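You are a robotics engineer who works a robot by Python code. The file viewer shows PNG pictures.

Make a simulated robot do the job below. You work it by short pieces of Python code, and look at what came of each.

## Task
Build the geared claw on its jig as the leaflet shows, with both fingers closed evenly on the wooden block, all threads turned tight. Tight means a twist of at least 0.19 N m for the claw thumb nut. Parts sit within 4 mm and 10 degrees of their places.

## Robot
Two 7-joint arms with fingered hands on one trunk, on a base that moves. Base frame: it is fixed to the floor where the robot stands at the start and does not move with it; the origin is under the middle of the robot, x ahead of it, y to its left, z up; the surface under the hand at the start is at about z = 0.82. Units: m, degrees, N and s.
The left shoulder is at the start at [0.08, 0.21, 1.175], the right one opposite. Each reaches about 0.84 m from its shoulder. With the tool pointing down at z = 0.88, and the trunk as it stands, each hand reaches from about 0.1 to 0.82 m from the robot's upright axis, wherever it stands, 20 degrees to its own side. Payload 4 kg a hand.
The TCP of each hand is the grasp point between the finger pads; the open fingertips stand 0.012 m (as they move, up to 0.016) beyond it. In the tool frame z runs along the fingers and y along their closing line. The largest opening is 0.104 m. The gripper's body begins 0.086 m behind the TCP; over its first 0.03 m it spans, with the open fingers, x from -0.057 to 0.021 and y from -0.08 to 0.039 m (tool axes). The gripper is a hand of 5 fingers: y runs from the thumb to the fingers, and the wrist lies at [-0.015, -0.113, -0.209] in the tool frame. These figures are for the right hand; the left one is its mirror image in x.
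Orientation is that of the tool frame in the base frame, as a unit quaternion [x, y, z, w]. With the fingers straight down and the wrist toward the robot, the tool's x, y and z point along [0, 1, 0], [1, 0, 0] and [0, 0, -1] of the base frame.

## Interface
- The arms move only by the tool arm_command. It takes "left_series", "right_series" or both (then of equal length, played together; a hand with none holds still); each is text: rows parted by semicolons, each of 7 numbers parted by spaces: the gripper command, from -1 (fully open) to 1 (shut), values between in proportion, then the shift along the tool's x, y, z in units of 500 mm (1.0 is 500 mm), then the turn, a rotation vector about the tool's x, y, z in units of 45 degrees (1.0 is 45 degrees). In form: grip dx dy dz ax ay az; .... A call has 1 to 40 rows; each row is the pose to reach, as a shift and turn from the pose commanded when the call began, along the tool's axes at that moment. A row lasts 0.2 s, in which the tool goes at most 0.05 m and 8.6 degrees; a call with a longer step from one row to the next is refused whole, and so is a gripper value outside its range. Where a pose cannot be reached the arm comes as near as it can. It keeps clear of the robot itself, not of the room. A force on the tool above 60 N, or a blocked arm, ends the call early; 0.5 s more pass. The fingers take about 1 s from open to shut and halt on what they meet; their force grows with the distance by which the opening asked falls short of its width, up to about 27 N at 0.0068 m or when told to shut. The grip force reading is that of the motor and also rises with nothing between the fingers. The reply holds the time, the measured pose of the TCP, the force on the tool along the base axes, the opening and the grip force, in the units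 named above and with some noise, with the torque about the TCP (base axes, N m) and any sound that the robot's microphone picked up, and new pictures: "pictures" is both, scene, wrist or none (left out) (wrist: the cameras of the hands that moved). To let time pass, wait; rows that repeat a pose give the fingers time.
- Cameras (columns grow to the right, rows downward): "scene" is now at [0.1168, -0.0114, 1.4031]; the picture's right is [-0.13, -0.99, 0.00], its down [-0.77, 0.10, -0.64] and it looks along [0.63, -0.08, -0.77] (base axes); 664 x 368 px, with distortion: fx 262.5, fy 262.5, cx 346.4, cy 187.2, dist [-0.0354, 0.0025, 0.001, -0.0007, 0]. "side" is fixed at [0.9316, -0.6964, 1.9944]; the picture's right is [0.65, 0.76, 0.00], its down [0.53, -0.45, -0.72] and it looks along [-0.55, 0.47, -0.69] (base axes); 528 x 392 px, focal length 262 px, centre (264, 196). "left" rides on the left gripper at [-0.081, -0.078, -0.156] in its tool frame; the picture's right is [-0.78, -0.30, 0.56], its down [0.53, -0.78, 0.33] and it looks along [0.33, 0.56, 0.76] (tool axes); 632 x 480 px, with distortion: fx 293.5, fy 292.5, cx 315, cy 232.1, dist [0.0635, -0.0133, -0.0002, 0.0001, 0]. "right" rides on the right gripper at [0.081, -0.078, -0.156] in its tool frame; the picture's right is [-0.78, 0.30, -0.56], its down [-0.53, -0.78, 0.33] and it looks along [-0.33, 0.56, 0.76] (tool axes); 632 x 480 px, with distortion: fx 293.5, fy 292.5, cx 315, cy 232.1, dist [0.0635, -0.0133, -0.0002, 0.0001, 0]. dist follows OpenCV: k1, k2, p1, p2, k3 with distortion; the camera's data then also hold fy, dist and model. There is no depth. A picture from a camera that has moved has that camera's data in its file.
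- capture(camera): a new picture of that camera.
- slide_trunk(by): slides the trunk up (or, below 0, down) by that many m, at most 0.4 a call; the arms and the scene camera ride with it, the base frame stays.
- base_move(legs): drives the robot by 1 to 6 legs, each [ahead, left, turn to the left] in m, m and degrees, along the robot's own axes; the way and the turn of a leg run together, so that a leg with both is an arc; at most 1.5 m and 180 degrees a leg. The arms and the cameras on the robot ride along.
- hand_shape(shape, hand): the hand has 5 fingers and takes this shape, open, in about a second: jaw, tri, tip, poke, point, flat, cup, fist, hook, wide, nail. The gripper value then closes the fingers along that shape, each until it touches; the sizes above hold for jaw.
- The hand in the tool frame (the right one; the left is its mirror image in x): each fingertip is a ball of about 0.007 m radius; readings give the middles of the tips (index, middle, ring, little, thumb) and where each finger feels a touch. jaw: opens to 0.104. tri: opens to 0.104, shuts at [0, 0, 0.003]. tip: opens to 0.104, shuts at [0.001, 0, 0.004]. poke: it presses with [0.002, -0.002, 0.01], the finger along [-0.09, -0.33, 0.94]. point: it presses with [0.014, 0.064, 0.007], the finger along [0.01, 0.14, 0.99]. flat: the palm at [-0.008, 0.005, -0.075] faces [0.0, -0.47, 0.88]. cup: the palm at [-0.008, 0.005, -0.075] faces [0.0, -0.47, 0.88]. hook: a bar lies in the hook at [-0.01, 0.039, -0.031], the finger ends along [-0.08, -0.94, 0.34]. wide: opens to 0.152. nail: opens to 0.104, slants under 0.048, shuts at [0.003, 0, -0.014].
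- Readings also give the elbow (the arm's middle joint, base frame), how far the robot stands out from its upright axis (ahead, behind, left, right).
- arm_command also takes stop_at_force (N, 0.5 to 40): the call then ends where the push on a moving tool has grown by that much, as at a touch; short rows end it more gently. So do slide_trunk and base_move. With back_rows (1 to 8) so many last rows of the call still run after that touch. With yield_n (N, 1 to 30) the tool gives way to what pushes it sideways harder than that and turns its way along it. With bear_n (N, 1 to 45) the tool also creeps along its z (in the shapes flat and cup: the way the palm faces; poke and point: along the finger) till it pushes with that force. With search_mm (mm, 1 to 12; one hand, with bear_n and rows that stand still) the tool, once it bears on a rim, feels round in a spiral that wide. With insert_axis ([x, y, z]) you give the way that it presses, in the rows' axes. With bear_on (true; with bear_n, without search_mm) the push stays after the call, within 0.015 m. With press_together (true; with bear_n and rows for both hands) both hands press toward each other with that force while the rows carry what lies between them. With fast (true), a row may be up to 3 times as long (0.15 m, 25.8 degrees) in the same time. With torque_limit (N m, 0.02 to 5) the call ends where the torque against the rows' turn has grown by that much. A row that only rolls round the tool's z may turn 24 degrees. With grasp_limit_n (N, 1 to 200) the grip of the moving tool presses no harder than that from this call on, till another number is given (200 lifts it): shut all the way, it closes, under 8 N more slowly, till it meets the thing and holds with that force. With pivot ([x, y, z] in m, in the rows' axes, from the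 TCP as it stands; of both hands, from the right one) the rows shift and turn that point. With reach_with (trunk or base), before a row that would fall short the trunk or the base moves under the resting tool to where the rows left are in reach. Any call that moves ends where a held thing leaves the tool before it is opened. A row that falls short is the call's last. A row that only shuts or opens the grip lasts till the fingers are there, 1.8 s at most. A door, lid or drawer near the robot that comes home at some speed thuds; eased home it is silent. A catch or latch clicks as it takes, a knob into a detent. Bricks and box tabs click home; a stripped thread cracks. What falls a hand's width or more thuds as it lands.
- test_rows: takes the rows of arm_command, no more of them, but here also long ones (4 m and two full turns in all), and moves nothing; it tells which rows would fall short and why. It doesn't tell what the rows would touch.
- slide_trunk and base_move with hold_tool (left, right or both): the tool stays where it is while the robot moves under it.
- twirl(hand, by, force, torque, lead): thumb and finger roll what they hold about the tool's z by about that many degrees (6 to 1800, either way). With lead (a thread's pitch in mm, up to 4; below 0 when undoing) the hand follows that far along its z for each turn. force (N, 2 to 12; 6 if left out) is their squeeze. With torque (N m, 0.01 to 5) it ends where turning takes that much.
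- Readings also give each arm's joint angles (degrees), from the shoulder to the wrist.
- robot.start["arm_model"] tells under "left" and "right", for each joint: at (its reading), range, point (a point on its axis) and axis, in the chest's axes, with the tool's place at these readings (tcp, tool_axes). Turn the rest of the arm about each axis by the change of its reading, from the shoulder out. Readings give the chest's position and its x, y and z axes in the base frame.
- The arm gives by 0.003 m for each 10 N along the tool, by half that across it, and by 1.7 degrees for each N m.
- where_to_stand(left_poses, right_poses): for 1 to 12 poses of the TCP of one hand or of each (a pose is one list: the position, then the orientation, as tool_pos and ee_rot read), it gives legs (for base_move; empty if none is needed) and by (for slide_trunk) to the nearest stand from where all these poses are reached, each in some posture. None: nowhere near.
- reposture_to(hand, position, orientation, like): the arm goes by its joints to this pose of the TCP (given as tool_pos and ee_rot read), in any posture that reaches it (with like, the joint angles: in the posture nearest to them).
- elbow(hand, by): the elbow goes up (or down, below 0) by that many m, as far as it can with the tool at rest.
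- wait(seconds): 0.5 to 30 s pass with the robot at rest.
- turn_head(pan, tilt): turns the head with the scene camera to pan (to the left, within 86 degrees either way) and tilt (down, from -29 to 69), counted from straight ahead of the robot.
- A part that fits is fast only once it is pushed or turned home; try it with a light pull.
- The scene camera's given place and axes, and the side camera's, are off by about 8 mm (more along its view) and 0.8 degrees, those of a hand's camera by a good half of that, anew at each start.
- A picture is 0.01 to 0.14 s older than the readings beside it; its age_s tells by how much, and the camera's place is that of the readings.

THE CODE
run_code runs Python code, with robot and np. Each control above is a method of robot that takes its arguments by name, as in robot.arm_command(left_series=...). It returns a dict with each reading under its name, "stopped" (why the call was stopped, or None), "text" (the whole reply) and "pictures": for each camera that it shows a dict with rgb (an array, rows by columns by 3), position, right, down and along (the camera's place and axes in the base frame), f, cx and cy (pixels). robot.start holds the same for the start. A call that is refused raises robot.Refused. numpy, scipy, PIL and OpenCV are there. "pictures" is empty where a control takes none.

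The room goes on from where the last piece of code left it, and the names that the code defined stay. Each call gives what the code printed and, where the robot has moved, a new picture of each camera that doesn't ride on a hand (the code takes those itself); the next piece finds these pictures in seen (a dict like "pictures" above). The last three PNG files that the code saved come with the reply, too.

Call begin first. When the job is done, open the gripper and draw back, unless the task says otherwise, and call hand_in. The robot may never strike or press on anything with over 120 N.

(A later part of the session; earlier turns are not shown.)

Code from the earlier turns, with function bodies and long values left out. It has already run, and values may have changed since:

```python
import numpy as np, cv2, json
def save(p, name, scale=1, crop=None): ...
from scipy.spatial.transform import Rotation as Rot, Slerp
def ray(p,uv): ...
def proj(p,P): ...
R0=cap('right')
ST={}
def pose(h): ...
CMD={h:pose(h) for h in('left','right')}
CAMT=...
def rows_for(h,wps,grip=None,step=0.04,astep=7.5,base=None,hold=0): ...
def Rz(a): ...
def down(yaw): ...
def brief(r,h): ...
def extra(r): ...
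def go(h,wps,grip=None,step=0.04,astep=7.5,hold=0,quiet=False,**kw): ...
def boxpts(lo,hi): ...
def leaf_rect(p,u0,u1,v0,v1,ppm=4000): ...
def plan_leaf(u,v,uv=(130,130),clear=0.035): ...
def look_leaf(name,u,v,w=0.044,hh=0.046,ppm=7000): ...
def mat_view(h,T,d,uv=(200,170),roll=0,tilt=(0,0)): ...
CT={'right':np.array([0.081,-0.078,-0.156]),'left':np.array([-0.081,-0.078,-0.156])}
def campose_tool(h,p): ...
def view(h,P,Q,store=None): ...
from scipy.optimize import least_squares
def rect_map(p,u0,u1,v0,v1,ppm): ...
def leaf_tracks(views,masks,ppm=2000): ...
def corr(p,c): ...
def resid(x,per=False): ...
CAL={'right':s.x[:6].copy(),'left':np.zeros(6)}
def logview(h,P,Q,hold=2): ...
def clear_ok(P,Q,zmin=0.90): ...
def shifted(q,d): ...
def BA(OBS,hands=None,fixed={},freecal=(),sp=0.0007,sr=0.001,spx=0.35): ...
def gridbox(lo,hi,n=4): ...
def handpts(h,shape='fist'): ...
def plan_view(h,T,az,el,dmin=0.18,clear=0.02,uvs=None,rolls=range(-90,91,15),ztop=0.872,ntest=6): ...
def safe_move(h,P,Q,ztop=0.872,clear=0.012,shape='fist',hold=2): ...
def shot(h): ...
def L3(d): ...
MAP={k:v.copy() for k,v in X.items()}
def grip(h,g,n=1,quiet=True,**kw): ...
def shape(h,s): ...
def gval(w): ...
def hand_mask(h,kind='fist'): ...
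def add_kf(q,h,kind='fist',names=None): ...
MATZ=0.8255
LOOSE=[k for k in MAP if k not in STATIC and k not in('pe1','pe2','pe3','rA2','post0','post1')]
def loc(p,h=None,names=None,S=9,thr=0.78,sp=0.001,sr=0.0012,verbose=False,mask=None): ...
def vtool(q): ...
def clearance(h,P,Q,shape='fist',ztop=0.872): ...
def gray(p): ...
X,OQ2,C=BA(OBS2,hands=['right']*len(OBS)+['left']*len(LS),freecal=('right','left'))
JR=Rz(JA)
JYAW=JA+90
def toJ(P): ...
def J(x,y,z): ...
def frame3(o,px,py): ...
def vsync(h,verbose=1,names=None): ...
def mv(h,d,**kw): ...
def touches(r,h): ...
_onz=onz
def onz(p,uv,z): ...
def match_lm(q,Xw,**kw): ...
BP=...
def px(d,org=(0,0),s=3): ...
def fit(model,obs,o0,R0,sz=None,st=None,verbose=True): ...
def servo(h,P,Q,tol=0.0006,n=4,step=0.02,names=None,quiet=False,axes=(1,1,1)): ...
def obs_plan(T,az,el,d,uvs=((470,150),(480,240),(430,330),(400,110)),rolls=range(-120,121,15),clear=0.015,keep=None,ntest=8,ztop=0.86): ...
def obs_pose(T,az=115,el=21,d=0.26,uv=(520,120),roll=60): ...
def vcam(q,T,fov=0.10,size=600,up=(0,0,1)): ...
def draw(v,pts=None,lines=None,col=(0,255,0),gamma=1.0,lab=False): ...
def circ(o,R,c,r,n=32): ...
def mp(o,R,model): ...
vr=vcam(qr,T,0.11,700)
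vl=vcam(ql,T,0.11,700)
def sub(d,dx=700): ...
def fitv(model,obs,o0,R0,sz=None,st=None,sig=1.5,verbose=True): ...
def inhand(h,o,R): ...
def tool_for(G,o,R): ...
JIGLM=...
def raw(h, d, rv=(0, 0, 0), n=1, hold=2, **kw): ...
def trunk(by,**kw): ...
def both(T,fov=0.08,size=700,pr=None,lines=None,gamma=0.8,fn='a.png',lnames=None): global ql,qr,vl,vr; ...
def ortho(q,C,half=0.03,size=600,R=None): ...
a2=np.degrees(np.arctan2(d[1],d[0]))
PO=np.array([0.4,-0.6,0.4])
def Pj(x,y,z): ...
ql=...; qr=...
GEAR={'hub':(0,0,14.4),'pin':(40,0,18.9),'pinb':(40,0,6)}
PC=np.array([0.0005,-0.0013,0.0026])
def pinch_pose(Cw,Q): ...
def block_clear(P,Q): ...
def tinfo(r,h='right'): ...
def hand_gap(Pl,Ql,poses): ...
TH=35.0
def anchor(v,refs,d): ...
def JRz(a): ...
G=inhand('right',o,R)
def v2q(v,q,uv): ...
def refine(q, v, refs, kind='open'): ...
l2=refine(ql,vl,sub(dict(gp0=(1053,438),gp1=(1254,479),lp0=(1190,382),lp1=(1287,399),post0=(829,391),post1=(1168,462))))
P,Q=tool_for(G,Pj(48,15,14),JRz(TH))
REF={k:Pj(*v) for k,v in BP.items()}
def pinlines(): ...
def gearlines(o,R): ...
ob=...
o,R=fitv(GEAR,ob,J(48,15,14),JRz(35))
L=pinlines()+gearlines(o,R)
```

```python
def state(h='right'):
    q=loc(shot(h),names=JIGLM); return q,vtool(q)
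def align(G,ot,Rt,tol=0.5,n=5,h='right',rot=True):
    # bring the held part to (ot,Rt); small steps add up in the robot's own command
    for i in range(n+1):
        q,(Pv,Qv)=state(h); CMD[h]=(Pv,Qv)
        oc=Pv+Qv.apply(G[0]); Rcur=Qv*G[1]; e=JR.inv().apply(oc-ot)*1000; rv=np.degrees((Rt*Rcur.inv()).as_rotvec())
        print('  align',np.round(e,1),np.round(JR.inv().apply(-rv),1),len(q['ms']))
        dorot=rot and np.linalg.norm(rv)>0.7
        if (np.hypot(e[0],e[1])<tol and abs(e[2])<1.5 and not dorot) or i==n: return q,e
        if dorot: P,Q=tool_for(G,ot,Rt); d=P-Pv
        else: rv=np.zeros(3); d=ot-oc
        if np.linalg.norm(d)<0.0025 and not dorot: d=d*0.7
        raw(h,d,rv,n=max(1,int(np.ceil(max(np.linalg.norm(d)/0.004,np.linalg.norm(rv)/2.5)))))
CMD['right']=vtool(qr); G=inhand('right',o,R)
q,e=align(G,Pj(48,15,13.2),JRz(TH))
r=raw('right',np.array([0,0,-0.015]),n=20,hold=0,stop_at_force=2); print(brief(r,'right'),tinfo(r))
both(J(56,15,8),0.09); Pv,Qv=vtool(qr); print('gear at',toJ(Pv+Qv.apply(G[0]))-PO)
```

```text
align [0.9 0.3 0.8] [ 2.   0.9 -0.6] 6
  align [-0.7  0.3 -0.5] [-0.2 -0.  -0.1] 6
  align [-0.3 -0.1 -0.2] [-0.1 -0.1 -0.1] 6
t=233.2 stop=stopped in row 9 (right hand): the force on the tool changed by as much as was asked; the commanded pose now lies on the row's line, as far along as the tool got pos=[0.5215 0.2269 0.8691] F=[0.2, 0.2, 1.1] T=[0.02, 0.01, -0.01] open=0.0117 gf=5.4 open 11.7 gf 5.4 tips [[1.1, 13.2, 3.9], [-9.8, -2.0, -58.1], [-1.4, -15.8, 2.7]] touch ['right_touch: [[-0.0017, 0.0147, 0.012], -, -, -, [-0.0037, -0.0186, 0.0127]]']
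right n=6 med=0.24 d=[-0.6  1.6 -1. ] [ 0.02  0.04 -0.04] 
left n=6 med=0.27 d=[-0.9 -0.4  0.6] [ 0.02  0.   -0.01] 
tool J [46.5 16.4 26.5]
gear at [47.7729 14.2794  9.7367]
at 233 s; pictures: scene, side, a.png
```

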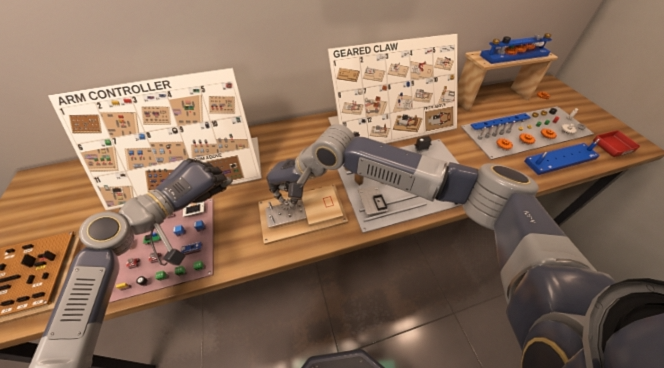

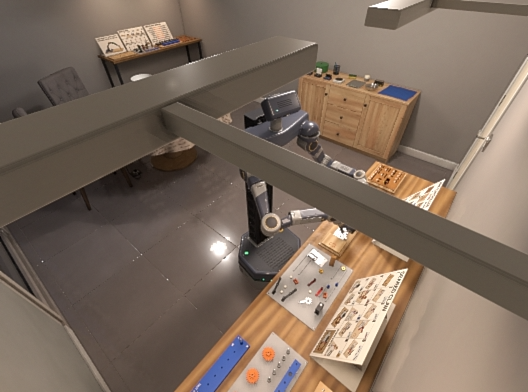

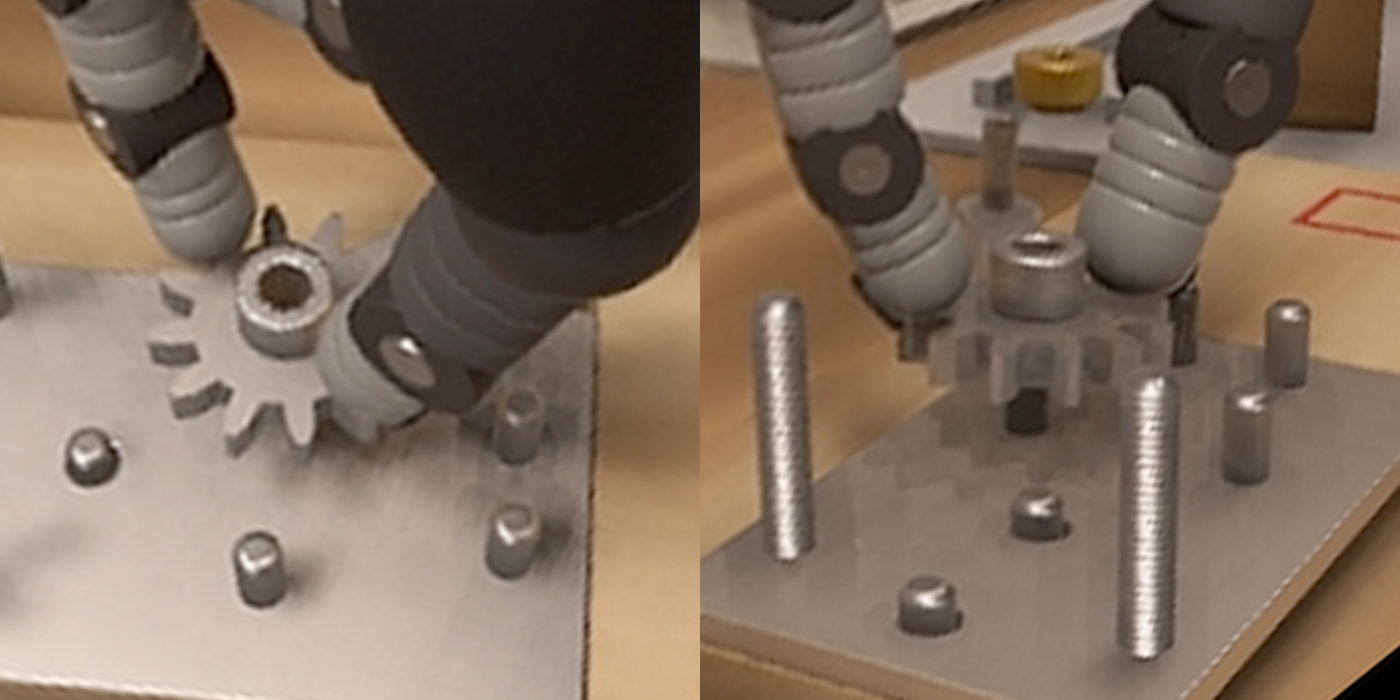

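```python
r=raw('right',JR.apply([0.2,1.0,-0.3])/1000,n=2); print(brief(r,'right'),r['right_mean force'])
q,(Pv,Qv)=state(); print('gear at',toJ(Pv+Qv.apply(G[0]))-PO)
r=raw('right',np.array([0,0,-0.011]),n=14,hold=0,stop_at_force=2); print(brief(r,'right'),tinfo(r))
both(J(56,15,8),0.09); Pv,Qv=vtool(qr); print('gear at',toJ(Pv+Qv.apply(G[0]))-PO)
```

```text
t=234.0 stop=None pos=[0.5229 0.227  0.8694] F=[0.2, -0.3, 0.9] T=[-0.04, 0.0, 0.04] open=0.0109 gf=4.7 [0.15, -0.01, -0.08]
gear at [47.5948 15.2796  8.529 ]
t=237.2 stop=stopped in row 13 (right hand): the force on the tool changed by as much as was asked; the commanded pose now lies on the row's line, as far along as the tool got pos=[0.5225 0.2282 0.8591] F=[0.1, -0.3, -0.5] T=[-0.01, -0.01, -0.02] open=0.0109 gf=4.6 open 10.9 gf 4.6 tips [[1.5, 14.9, 4.7], [-8.3, -3.1, -56.7], [0.4, -15.8, 3.1]] touch ['right_touch: [[-0.0014, 0.0147, 0.0117], -, -, -, [-0.0049, -0.018, 0.0108]]']
right n=6 med=0.36 d=[-0.6  1.8 -1.2] [ 0.    0.03 -0.04] 
left n=6 med=0.17 d=[-1.  -0.4  0.7] [ 0.02  0.01 -0.02] 
tool J [46.4 18.1 16.3]
gear at [47.6743 15.9575 -0.4942]
at 237 s; pictures: scene, side, a.png
```

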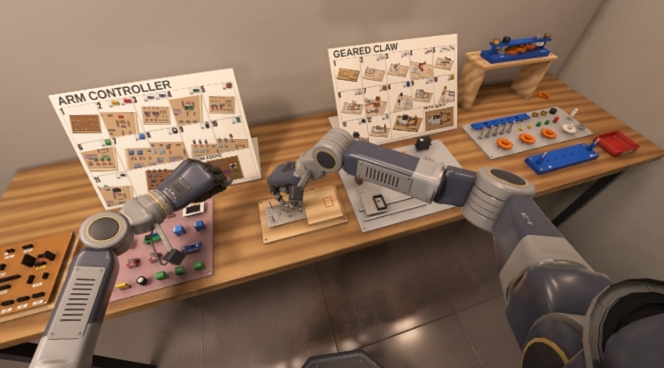

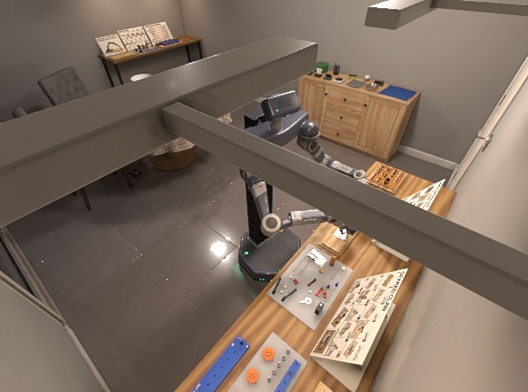

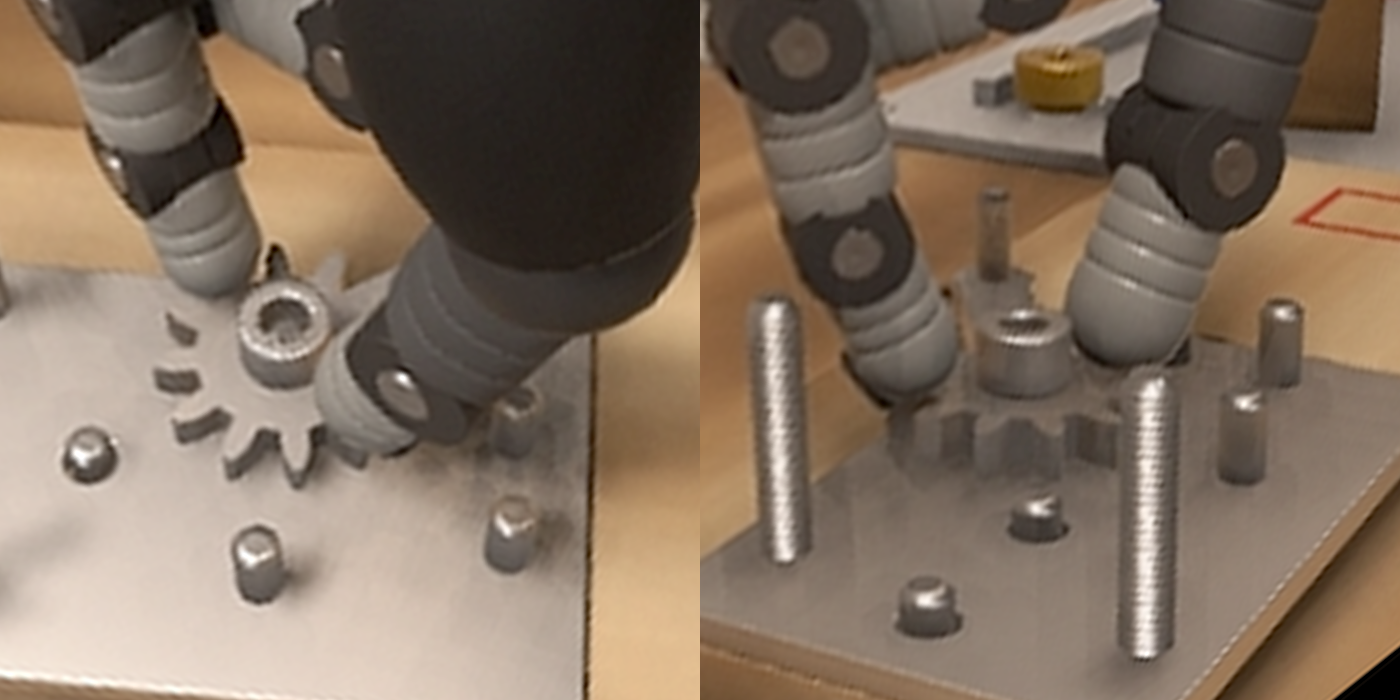

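```python
r=grip('right',gval(0.023),2); print(tinfo(r))
r=raw('right',np.array([0,0,0.004]),n=3); r=raw('right',np.array([0,0,0.03]),n=4)
CMD['right']=pose('right')
go('right',[(Pj(95,-10,55),down(JYAW+50))],hold=2,quiet=True)
L=pinlines()+gearlines(Pj(48,15,0),JRz(35))
both(J(60,15,8),0.10,lines=L)
```

```text
open 24.9 gf 0.0 tips [[0.4, 19.6, 4.5], [-7.9, -4.7, -48.1], [-0.5, -20.3, 2.0]] touch []
right n=10 med=0.36 d=[-2.1  1.7 -0.2] [ 0.02 -0.01 -0.04] 
left n=12 med=0.17 d=[-0.8 -0.4  0.7] [ 0.03  0.   -0.03] 
tool J [ 94.1 -10.5  53.5]
at 242 s; pictures: scene, side, a.png
```

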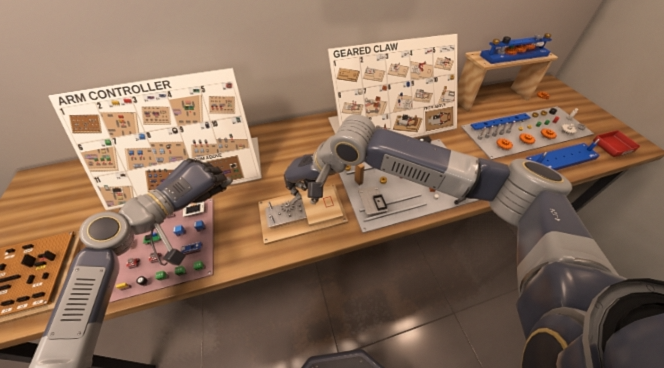

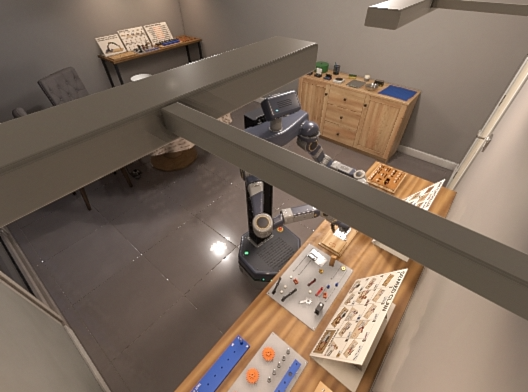

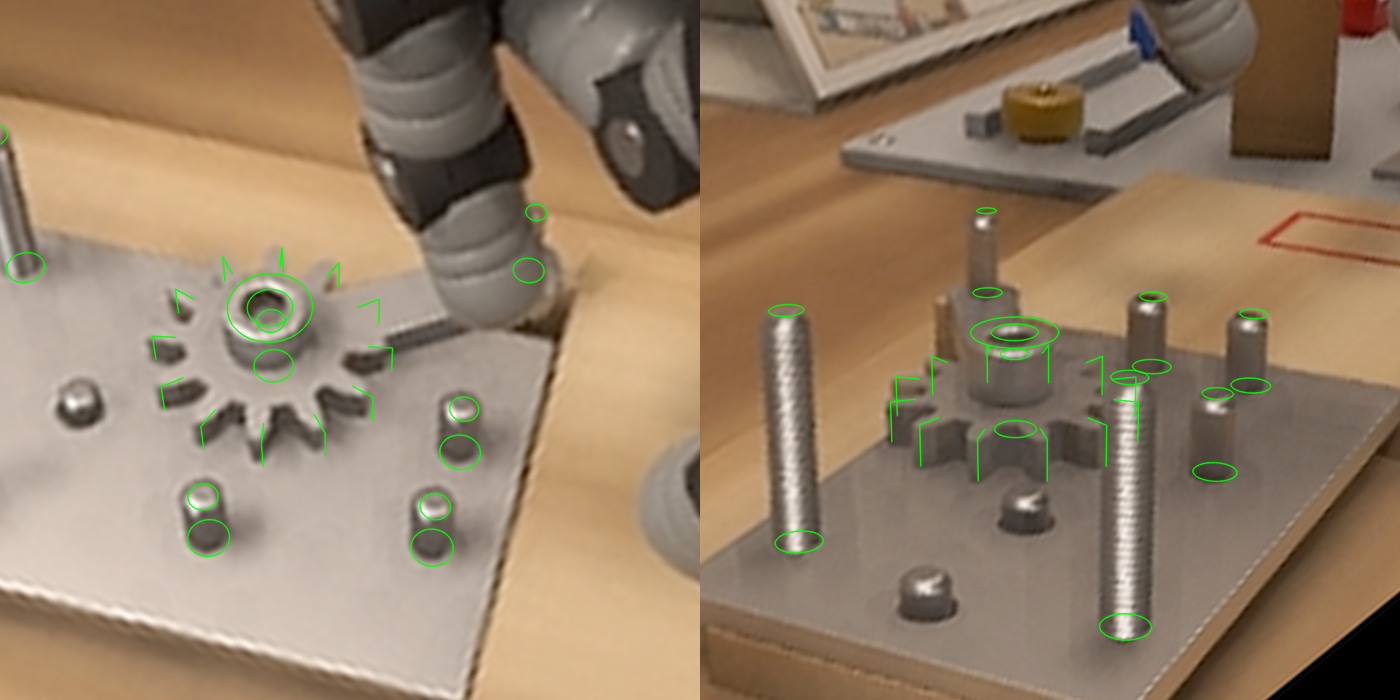

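```python
PO=np.array([0.1,-0.2,0.3]); REF={k:Pj(*v) for k,v in BP.items()}; REF['jp0']=Pj(0,0,4.4); REF['jp1']=Pj(24,0,4.4)
for k in('g1h',): LOOSE.remove(k)
def travel(P,Q,z=0.895,via=True,step=0.03,astep=6,hold=2,grip=None):
    P0,Q0=CMD['right']; P=np.array(P,float); wps=[]
    z=max(z,0)
    if P0[2]<z-0.002: wps.append((np.r_[P0[:2],z],Q0))
    if via and (P0[1]-0.03)*(P[1]-0.03)<0:
        sl=Slerp([0,1],Rot.concatenate([Q0,Q]))
        a,b=np.array([0.505,0.08,z]),np.array([0.52,-0.04,z])
        wps+=[(a,sl(0.4)),(b,sl(0.7))] if P0[1]>P[1] else [(b,sl(0.3)),(a,sl(0.6))]
    if P[2]<z: wps.append((np.r_[P[:2],z],Q))
    wps.append((P,Q))
    r=None
    while wps:
        n=len(wps)
        while n>1 and len(rows_for('right',wps[:n],None,step,astep,hold=hold))>40: n-=1
        r=go('right',wps[:n],step=step,astep=astep,hold=hold,quiet=True); wps=wps[n:]
        ex=[e for e in extra(r) if 'joints allow' not in e]
        if ex or r['stopped']: print('TRAVEL',ex); return r
    return r
g2o=np.r_[MAP['g2h'][:2],MATZ]; g2R=Rz(a2)
Qg=down(a2+104); Pg=g2o+[0,0,0.0165]-Qg.apply([PC[0],PC[1],0])
CMD['right']=vtool(qr)
grip('right',gval(0.021),2)
travel(Pg+[0,0,0.035],Qg,z=0.90)
q=vsync('right')
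q=servo('right',Pg+[0,0,0.012],Qg,tol=0.0008,n=3)
v=vcam(q,g2o+[0,0,0.01],0.11,700); save(draw(v,None,gearlines(g2o,g2R),gamma=0.8),'a.png'); print(tinfo(ST))
```

```text
right n=32 med=0.39 d=[ 1.6 -0.5 -0.4] [ 0.02  0.   -0.01] 
  servo [-1.1  1.   0.3] [-0.21  0.36 -0.4 ] n=26 med=0.35 d=[-0.3 -0.6  0.3] [ 0.02  0.01 -0.02]
  servo [-0.1 -1.1  0.3] [-0.27 -0.07  0.11] n=25 med=0.34 d=[ 0.9 -0.8  0.6] [ 0.07  0.02 -0.02]
  servo [ 0.2 -0.7 -0.1] [ 0.23 -0.06  0.1 ] n=25 med=0.31 d=[1.  0.  0.9] [0.01 0.01 0.01]
open 17.9 gf 0.1 tips [[1.0, 16.4, 4.4], [-8.9, -4.4, -46.8], [-0.1, -17.6, 2.9]] touch []
at 251 s; pictures: scene, side, a.png
```

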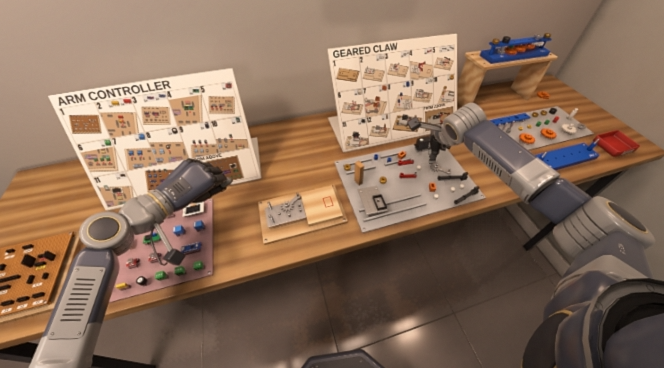

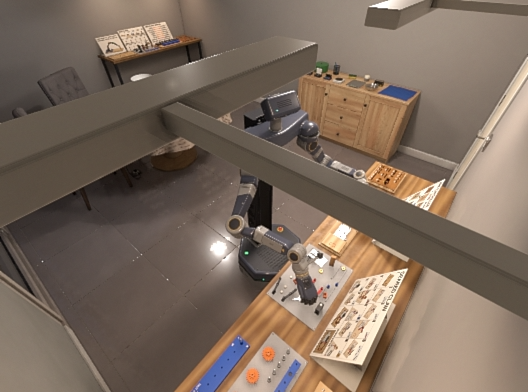

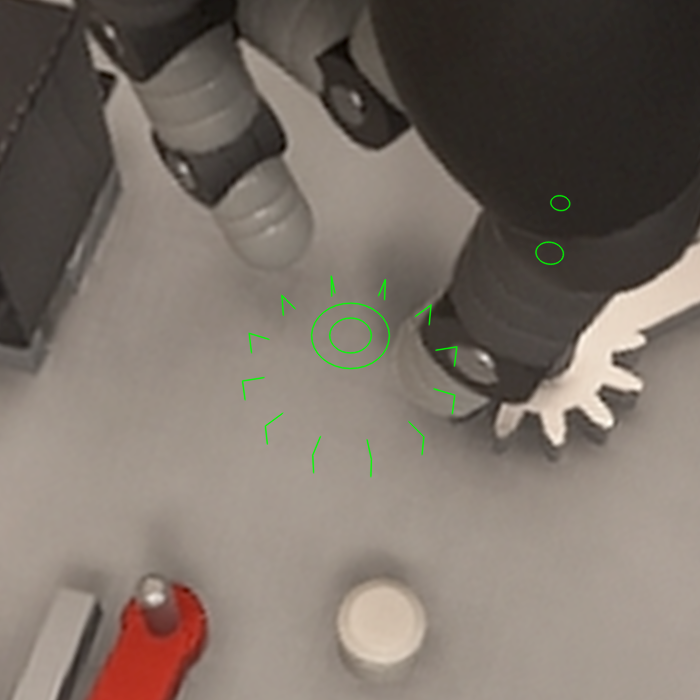

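```python
qold=q
mv('right',[0,0,0.05],step=0.01,quiet=True)
travel(np.array([0.60,-0.27,0.95]),down(5),z=0.93)
q=vsync('right')
save(draw(dict(q),{k:MAP[k] for k in MAP if k in LOOSE+['g2p','l1p','l2p']},lab=False),'a.png',2)
save(qold,'b.png')
```

```text
right n=41 med=0.36 d=[ 0.6 -0.3 -0.8] [ 0.03 -0.04 -0.02]
at 254 s; pictures: scene, side, a.png, b.png
```

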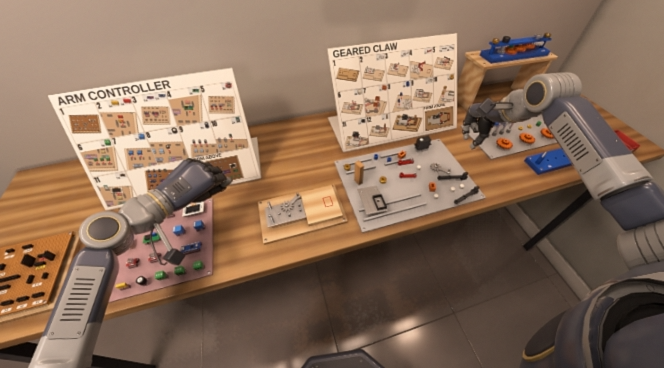

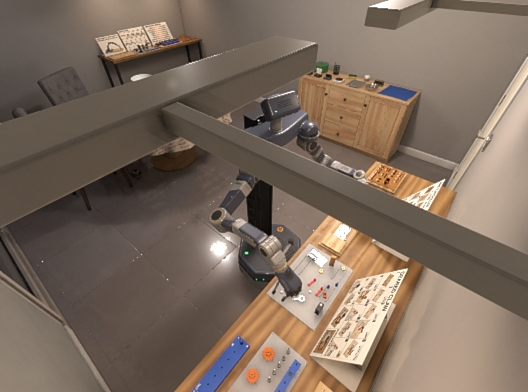

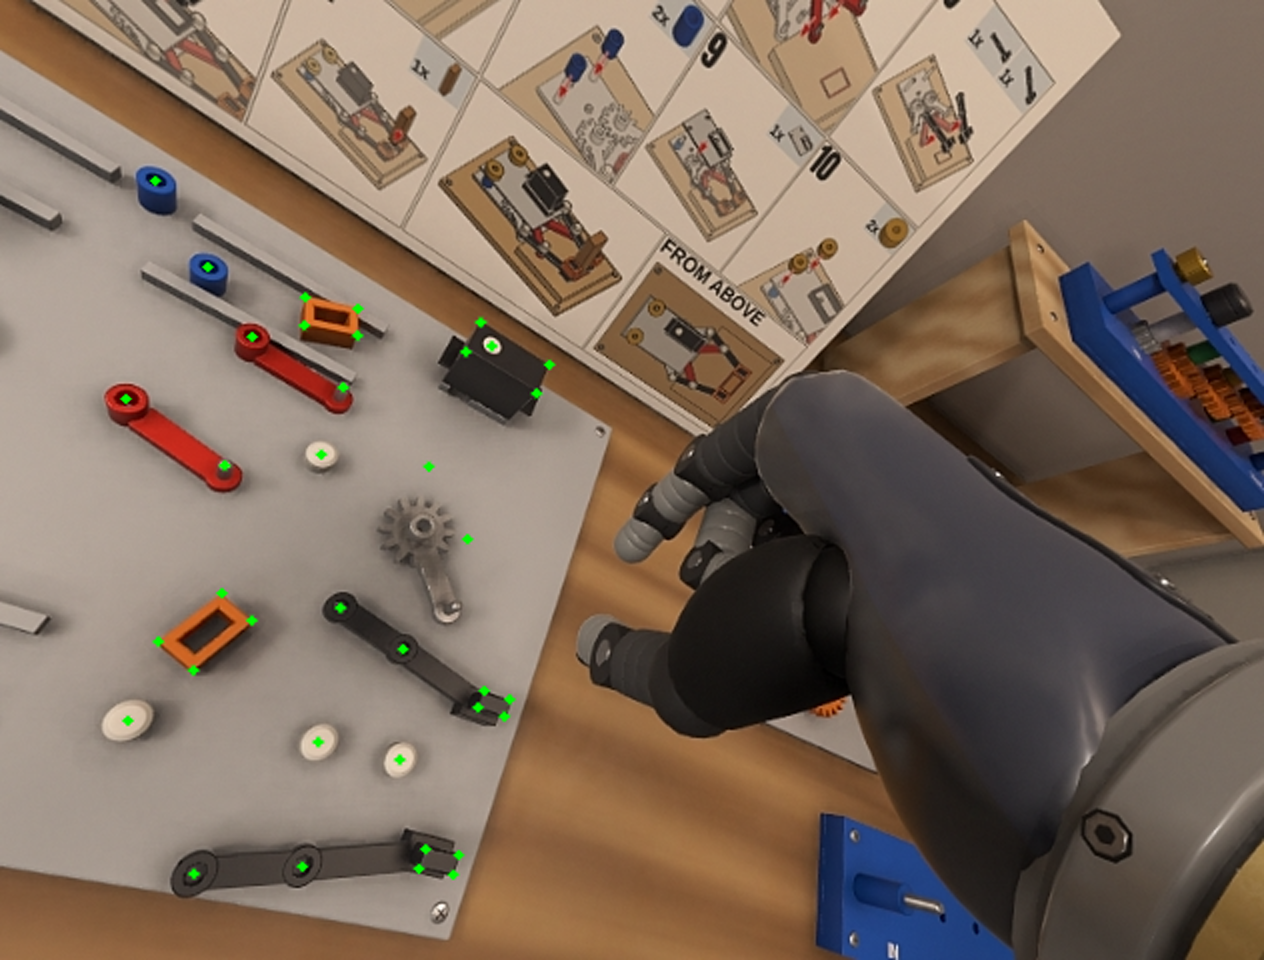

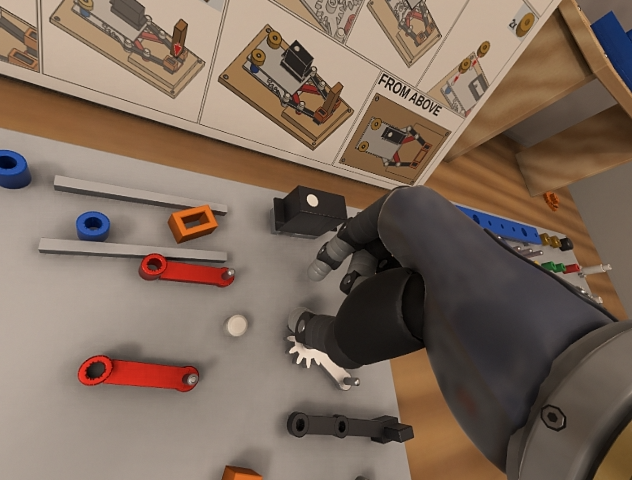

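```python
def fakecam(P,Q,h='right'):
    M=Q.as_matrix()@CAMT[h][1]; p=dict(R0); p.update(position=P+Q.apply(CT[h]),right=M[:,0],down=M[:,1],along=M[:,2]); return corr(p,CAL[h])
f=fakecam(np.array([0.5522,-0.1702,0.982]),down(10)); print('t107',proj(f,MAP['g2h']),(295,267),proj(f,MAP['capA']),(265,262))
f=fakecam(np.array([0.5134,-0.0976,0.8853]),down(8.5)); print('t127',proj(f,MAP['g2h'])*2,proj(f,MAP['capA'])*2)
gn=_onz(q,(423/2-.25,525/2-.25),0.8399); print(gn,gn-MAP['g2h'])
q1=q; robot.wait(seconds=20); q2=loc(shot('right'))
ims=[vcam(k,gn,0.08,350)['rgb'] for k in (qold,q1,q2)]
ims2=[draw(vcam(k,MAP['g2h'],0.12,350),{'a':MAP['g2h'],'b':gn}) for k in (OQ2[19],OQ2[21],l2)]
save(np.vstack([np.hstack(ims),np.hstack(ims2)]),'a.png')
```

```text
t107 [299.1579 267.8714] (295, 267) [264.3844 262.3864] (265, 262)
t127 [809.0088 517.8381] [745.1395 506.4121]
[ 0.62   -0.2159  0.8399] [-0.0259 -0.0144  0.0001]
at 274 s; pictures: scene, side, a.png
```

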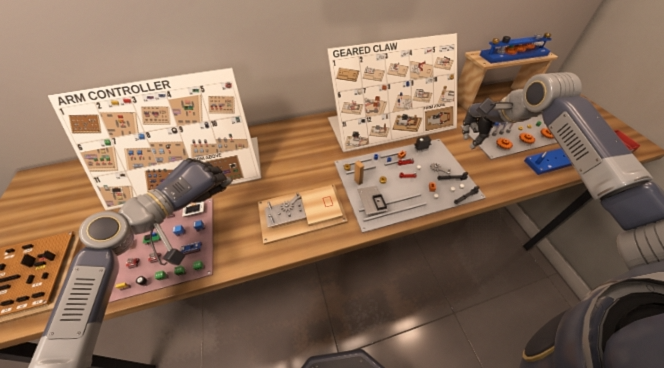

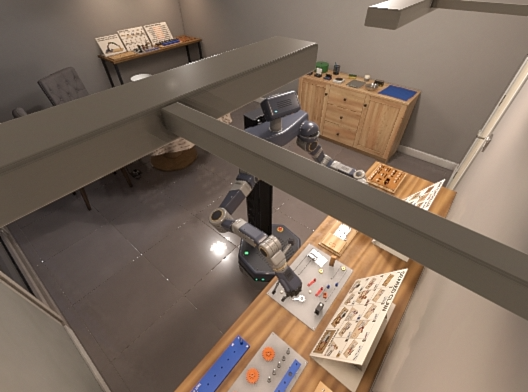

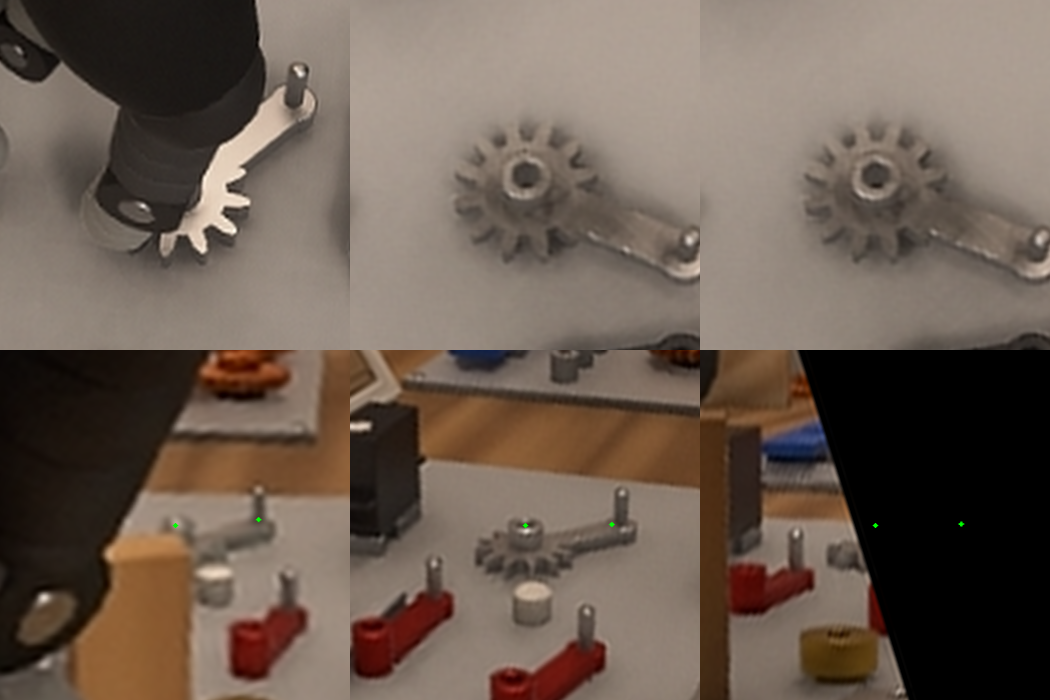

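```python
gp=_onz(q,(455/2-.25,607/2-.25),0.8447); print(gp,np.linalg.norm((gp-gn)[:2]))
a2=np.degrees(np.arctan2(*(gp-gn)[1::-1])); print(a2)
LOOSE.remove('g2h')
g2o=np.r_[gn[:2],MATZ]; g2R=Rz(a2)
Qg=down(a2+104); Pg=g2o+[0,0,0.0165]-Qg.apply([PC[0],PC[1],0])
CMD['right']=vtool(q2)
travel(Pg+[0,0,0.035],Qg,z=0.90)
q=vsync('right'); i1=draw(vcam(q,g2o+[0,0,0.01],0.09,600),None,gearlines(g2o,g2R),gamma=0.8)
q=servo('right',Pg+[0,0,0.012],Qg,tol=0.0008,n=3)
v=vcam(q,g2o+[0,0,0.01],0.09,600); save(np.hstack([i1,draw(v,None,gearlines(g2o,g2R),gamma=0.8)]),'a.png'); print(tinfo(ST))
```

```text
[ 0.5951 -0.2481  0.8447] 0.04073680861318544
-127.73578670794305
right n=35 med=0.35 d=[1.5 0.3 0.7] [-0.01  0.03 -0.04] 
  servo [-0.2  0.4  1.8] [-0.24 -0.28 -0.08] n=32 med=0.35 d=[-0.2 -1.2 -0.3] [ 0.04 -0.02  0.06]
  servo [ 0.4  0.6 -0.5] [-0.1   0.1   0.28] n=29 med=0.24 d=[ 0.2 -0.4 -0.2] [ 0.02 -0.02  0.07]
open 17.9 gf 0.0 tips [[1.0, 16.4, 4.4], [-8.9, -4.4, -46.8], [-0.1, -17.6, 2.9]] touch []
at 277 s; pictures: scene, side, a.png
```

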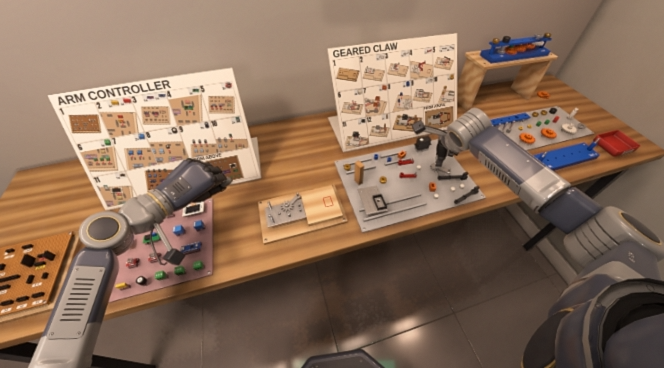

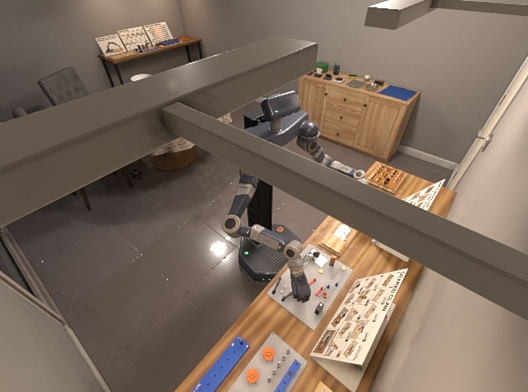

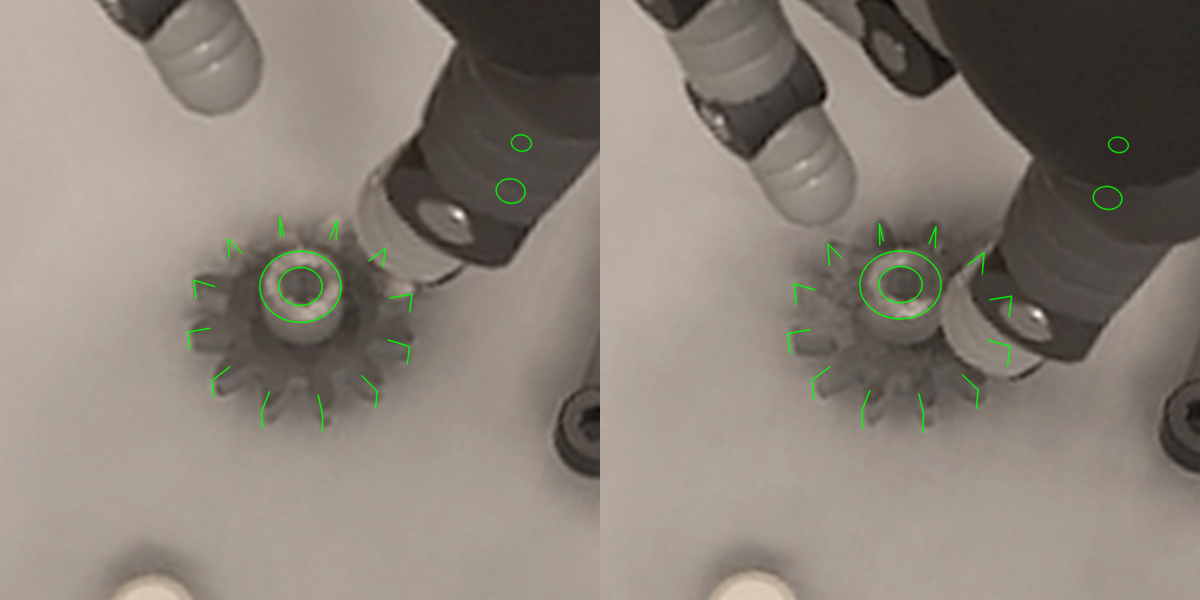

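```python
r=grip('right',gval(0.024),2); print(tinfo(r))
r=go('right',[(Pg-[0,0,0.002],Qg)],step=0.001,stop_at_force=1.5); print(tinfo(r))
q=vsync('right'); print('off',np.round(Qg.inv().apply(CMD['right'][0]-Pg)*1000,1))
r=grip('right',1,3,grasp_limit_n=10); print(tinfo(r))
q=loc(shot('right')); i1=draw(vcam(q,g2o+[0,0,0.01],0.07,600),gamma=0.8)
r=raw('right',np.array([0,0,0.012]),n=6); print(tinfo(r))
q=vsync('right'); i2=draw(vcam(q,g2o+[0,0,0.022],0.07,600),gamma=0.8)
save(np.hstack([i1,i2]),'a.png')
```

```text
open 21.5 gf 0.1 tips [[0.9, 18.8, 3.5], [-8.9, -4.4, -46.8], [0.0, -20.1, 2.8]] touch []
right t=281.3 stop=stopped in row 13 (right hand): the force on the tool changed by as much as was asked; the commanded pose now lies on the row's line, as far along as the tool got pos=[ 0.6187 -0.2153  0.8422] F=[-0.6, 0.4, 0.1] T=[0.0, 0.0, 0.01] open=0.0248 gf=0.0 err [-2.3  1.5  2.2] 0.1 ["right joints allow a turn about the tool's z of: [90.0, -100.0]", "stopped in row 13 (right hand): the force on the tool changed by as much as was asked; the commanded pose now lies on the row's line, as far along as the tool got"]
open 24.8 gf 0.0 tips [[0.4, 18.8, 2.7], [-8.9, -4.4, -46.8], [0.0, -20.1, 2.8]] touch ['right_touch: [-, -, -, -, [0.001, -0.0166, 0.01]]']
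right n=26 med=0.22 d=[ 0.7 -0.1  0.3] [ 0.06 -0.    0.08] 
off [ 0.1 -1.3  0.5]
open 14.5 gf 6.8 tips [[0.6, 14.8, 4.0], [-8.8, -4.2, -49.8], [-0.1, -16.4, 3.1]] touch ['right_touch: [[-0.0022, 0.0161, 0.0108], -, -, -, [-0.0005, -0.0178, 0.0115]]']
open 14.5 gf 4.5 tips [[0.6, 14.8, 4.0], [-8.4, -3.8, -56.3], [-0.1, -16.4, 3.1]] touch ['right_touch: [[-0.0029, 0.0158, 0.0105], -, -, -, [-0.0001, -0.0185, 0.0125]]']
right n=33 med=0.33 d=[ 0.  -0.2 -0.9] [ 0.05 -0.08  0.  ]
at 284 s; pictures: scene, side, a.png
```

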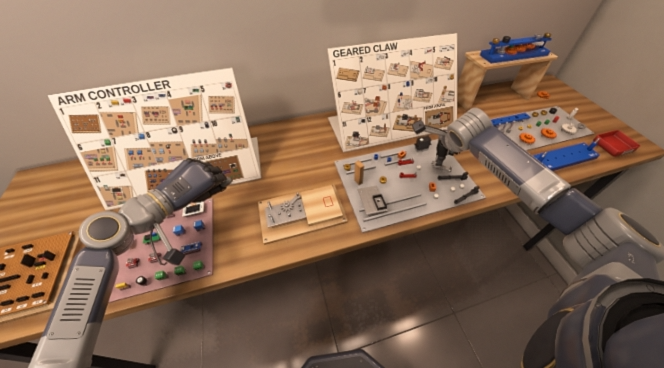

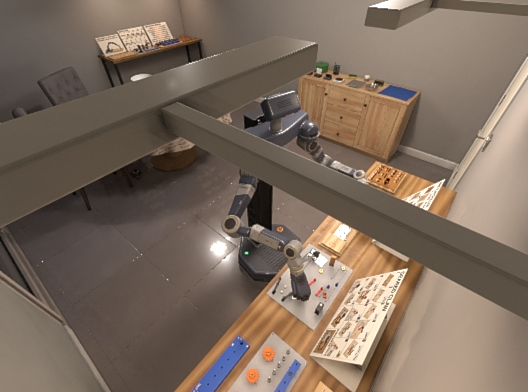

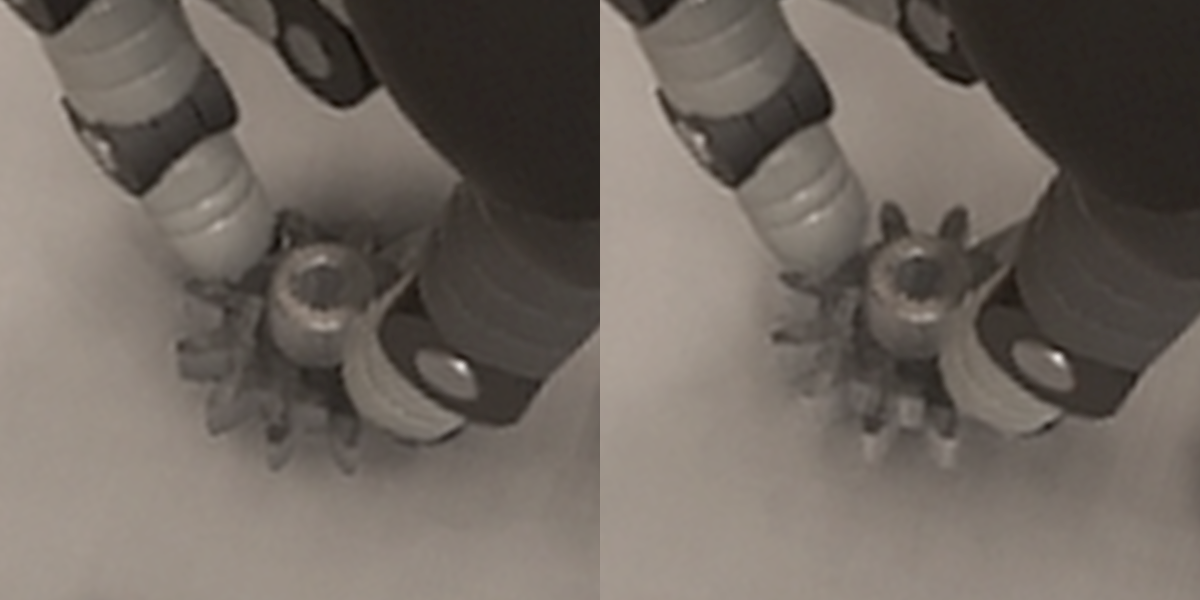

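```python
QB=down(JYAW-TH+14); PB=Pj(48,-15,38)
for az,el,d in [(125,22,0.27),(110,22,0.26),(100,22,0.26),(140,20,0.27)]:
    Pl,Ql=obs_pose(J(48,-8,8),az=az,el=el,d=d); print(az,hand_gap(Pl,Ql,[(PB,QB),(Pj(48,-15,16),QB)]),clearance('left',Pl,Ql,ztop=0.86))
Pl,Ql=obs_pose(J(48,-8,8),az=110,el=22,d=0.26)
CMD['left']=vtool(loc(shot('left'),names=JIGLM)); safe_move('left',Pl,Ql,ztop=0.86)
r=travel(PB,QB,z=0.88,step=0.012,astep=3); print(tinfo(r))
both(J(58,-15,20),0.11,lines=pinlines())
```

```text
125 0.023629722346144407 0.04268569802787081
110 0.0398664868350234 0.03893963209371165
100 0.05875100742724608 0.029054844164088885
140 0.01346487818232502 0.037438340178814755
open 14.6 gf 5.0 tips [[0.6, 14.8, 4.0], [-8.4, -3.8, -56.3], [-0.1, -16.4, 3.1]] touch ['right_touch: [[-0.0019, 0.0162, 0.0104], -, -, -, [0.0012, -0.0175, 0.0127]]']
right n=26 med=0.20 d=[-1.2  0.  -0.3] [ 0.09 -0.04 -0.03] 
left n=22 med=0.14 d=[-0.2 -0.9 -0.4] [0.02 0.07 0.02] 
tool J [ 49.5 -14.1  38.4]
at 296 s; pictures: scene, side, a.png
```

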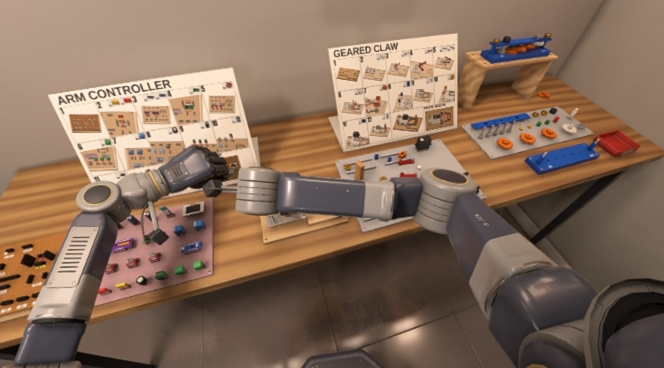

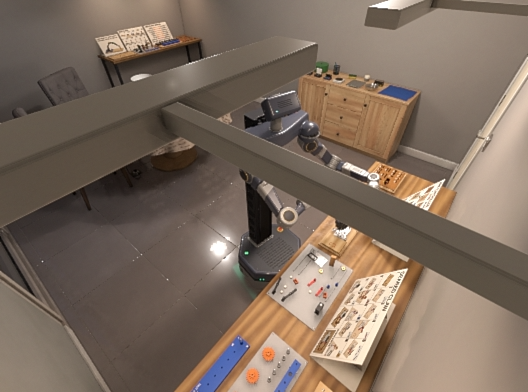

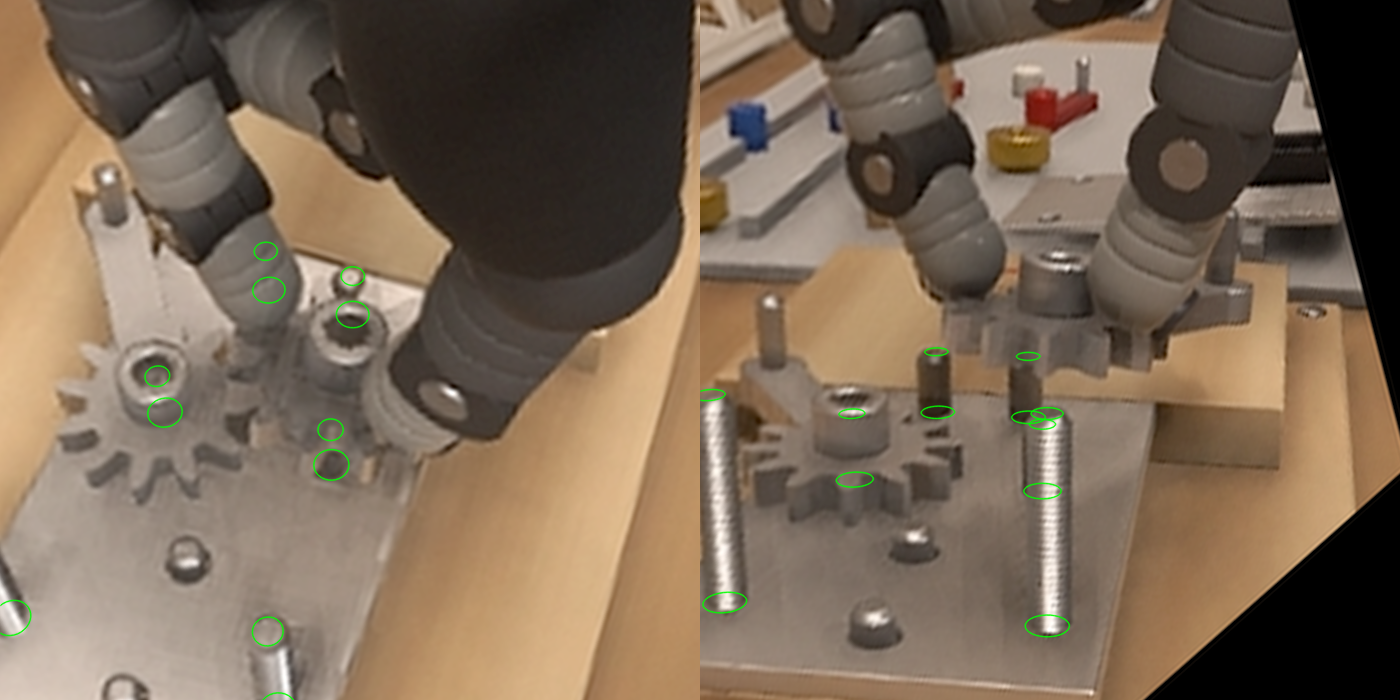

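```python
vo=vcam(q,g2o+[0,0,0.022],0.07,600)
lab_old=sub(dict(hub=(917,276),t1=(960,208),t2=(890,201),t4=(779,276),t5=(772,337),t7=(873,448),t8=(947,452)),600)
lab={k:proj(vr,qr['position']+0.2*ray(qr,v2q(vo,q,u))[0]) for k,u in lab_old.items()}; print(lab['hub'])
ob=[(vr,lab),(vl,sub(dict(hub=(1056,261),pinb=(1222,282))))]
o,R=fitv(GEAR,ob,J(48,-15,20),JRz(-35))
CMD['right']=vtool(qr); G=inhand('right',o,R); print(G[0])
oa,Ra=fitv(GEAR,[(vr,dict(hub=(152,372),pin=(107,170))),(vl,sub(dict(hub=(850,400),pin=(770,297))))],Pj(48,15,0),JRz(35),sz=0.0002,st=0.2)
T=o+R.apply([0.012,0,0.008]); v1=vcam(qr,T,0.07,700); v2=vcam(ql,T,0.07,700); L=gearlines(o,R)
save(np.hstack([draw(v1,None,L,gamma=0.8),draw(v2,None,L,gamma=0.8)]),'a.png')
```

```text
[341.8407 331.784 ]
fit J [ 49.  -16.5  22.6] ypr [-35.1   4.3   2.9] sd [0.2 0.3 0.3] [0.7 1.  0.4] res [7. 3. 2. 2. 2. 7. 2. 4. 5.]
[-0.0004 -0.0024  0.0158]
fit J [46.6 14.5  0.1] ypr [34.7  0.1  0. ] sd [0.2 0.3 0.2] [0.2 0.2 0.4] res [1. 0. 1. 1.]
at 296 s; pictures: a.png
```

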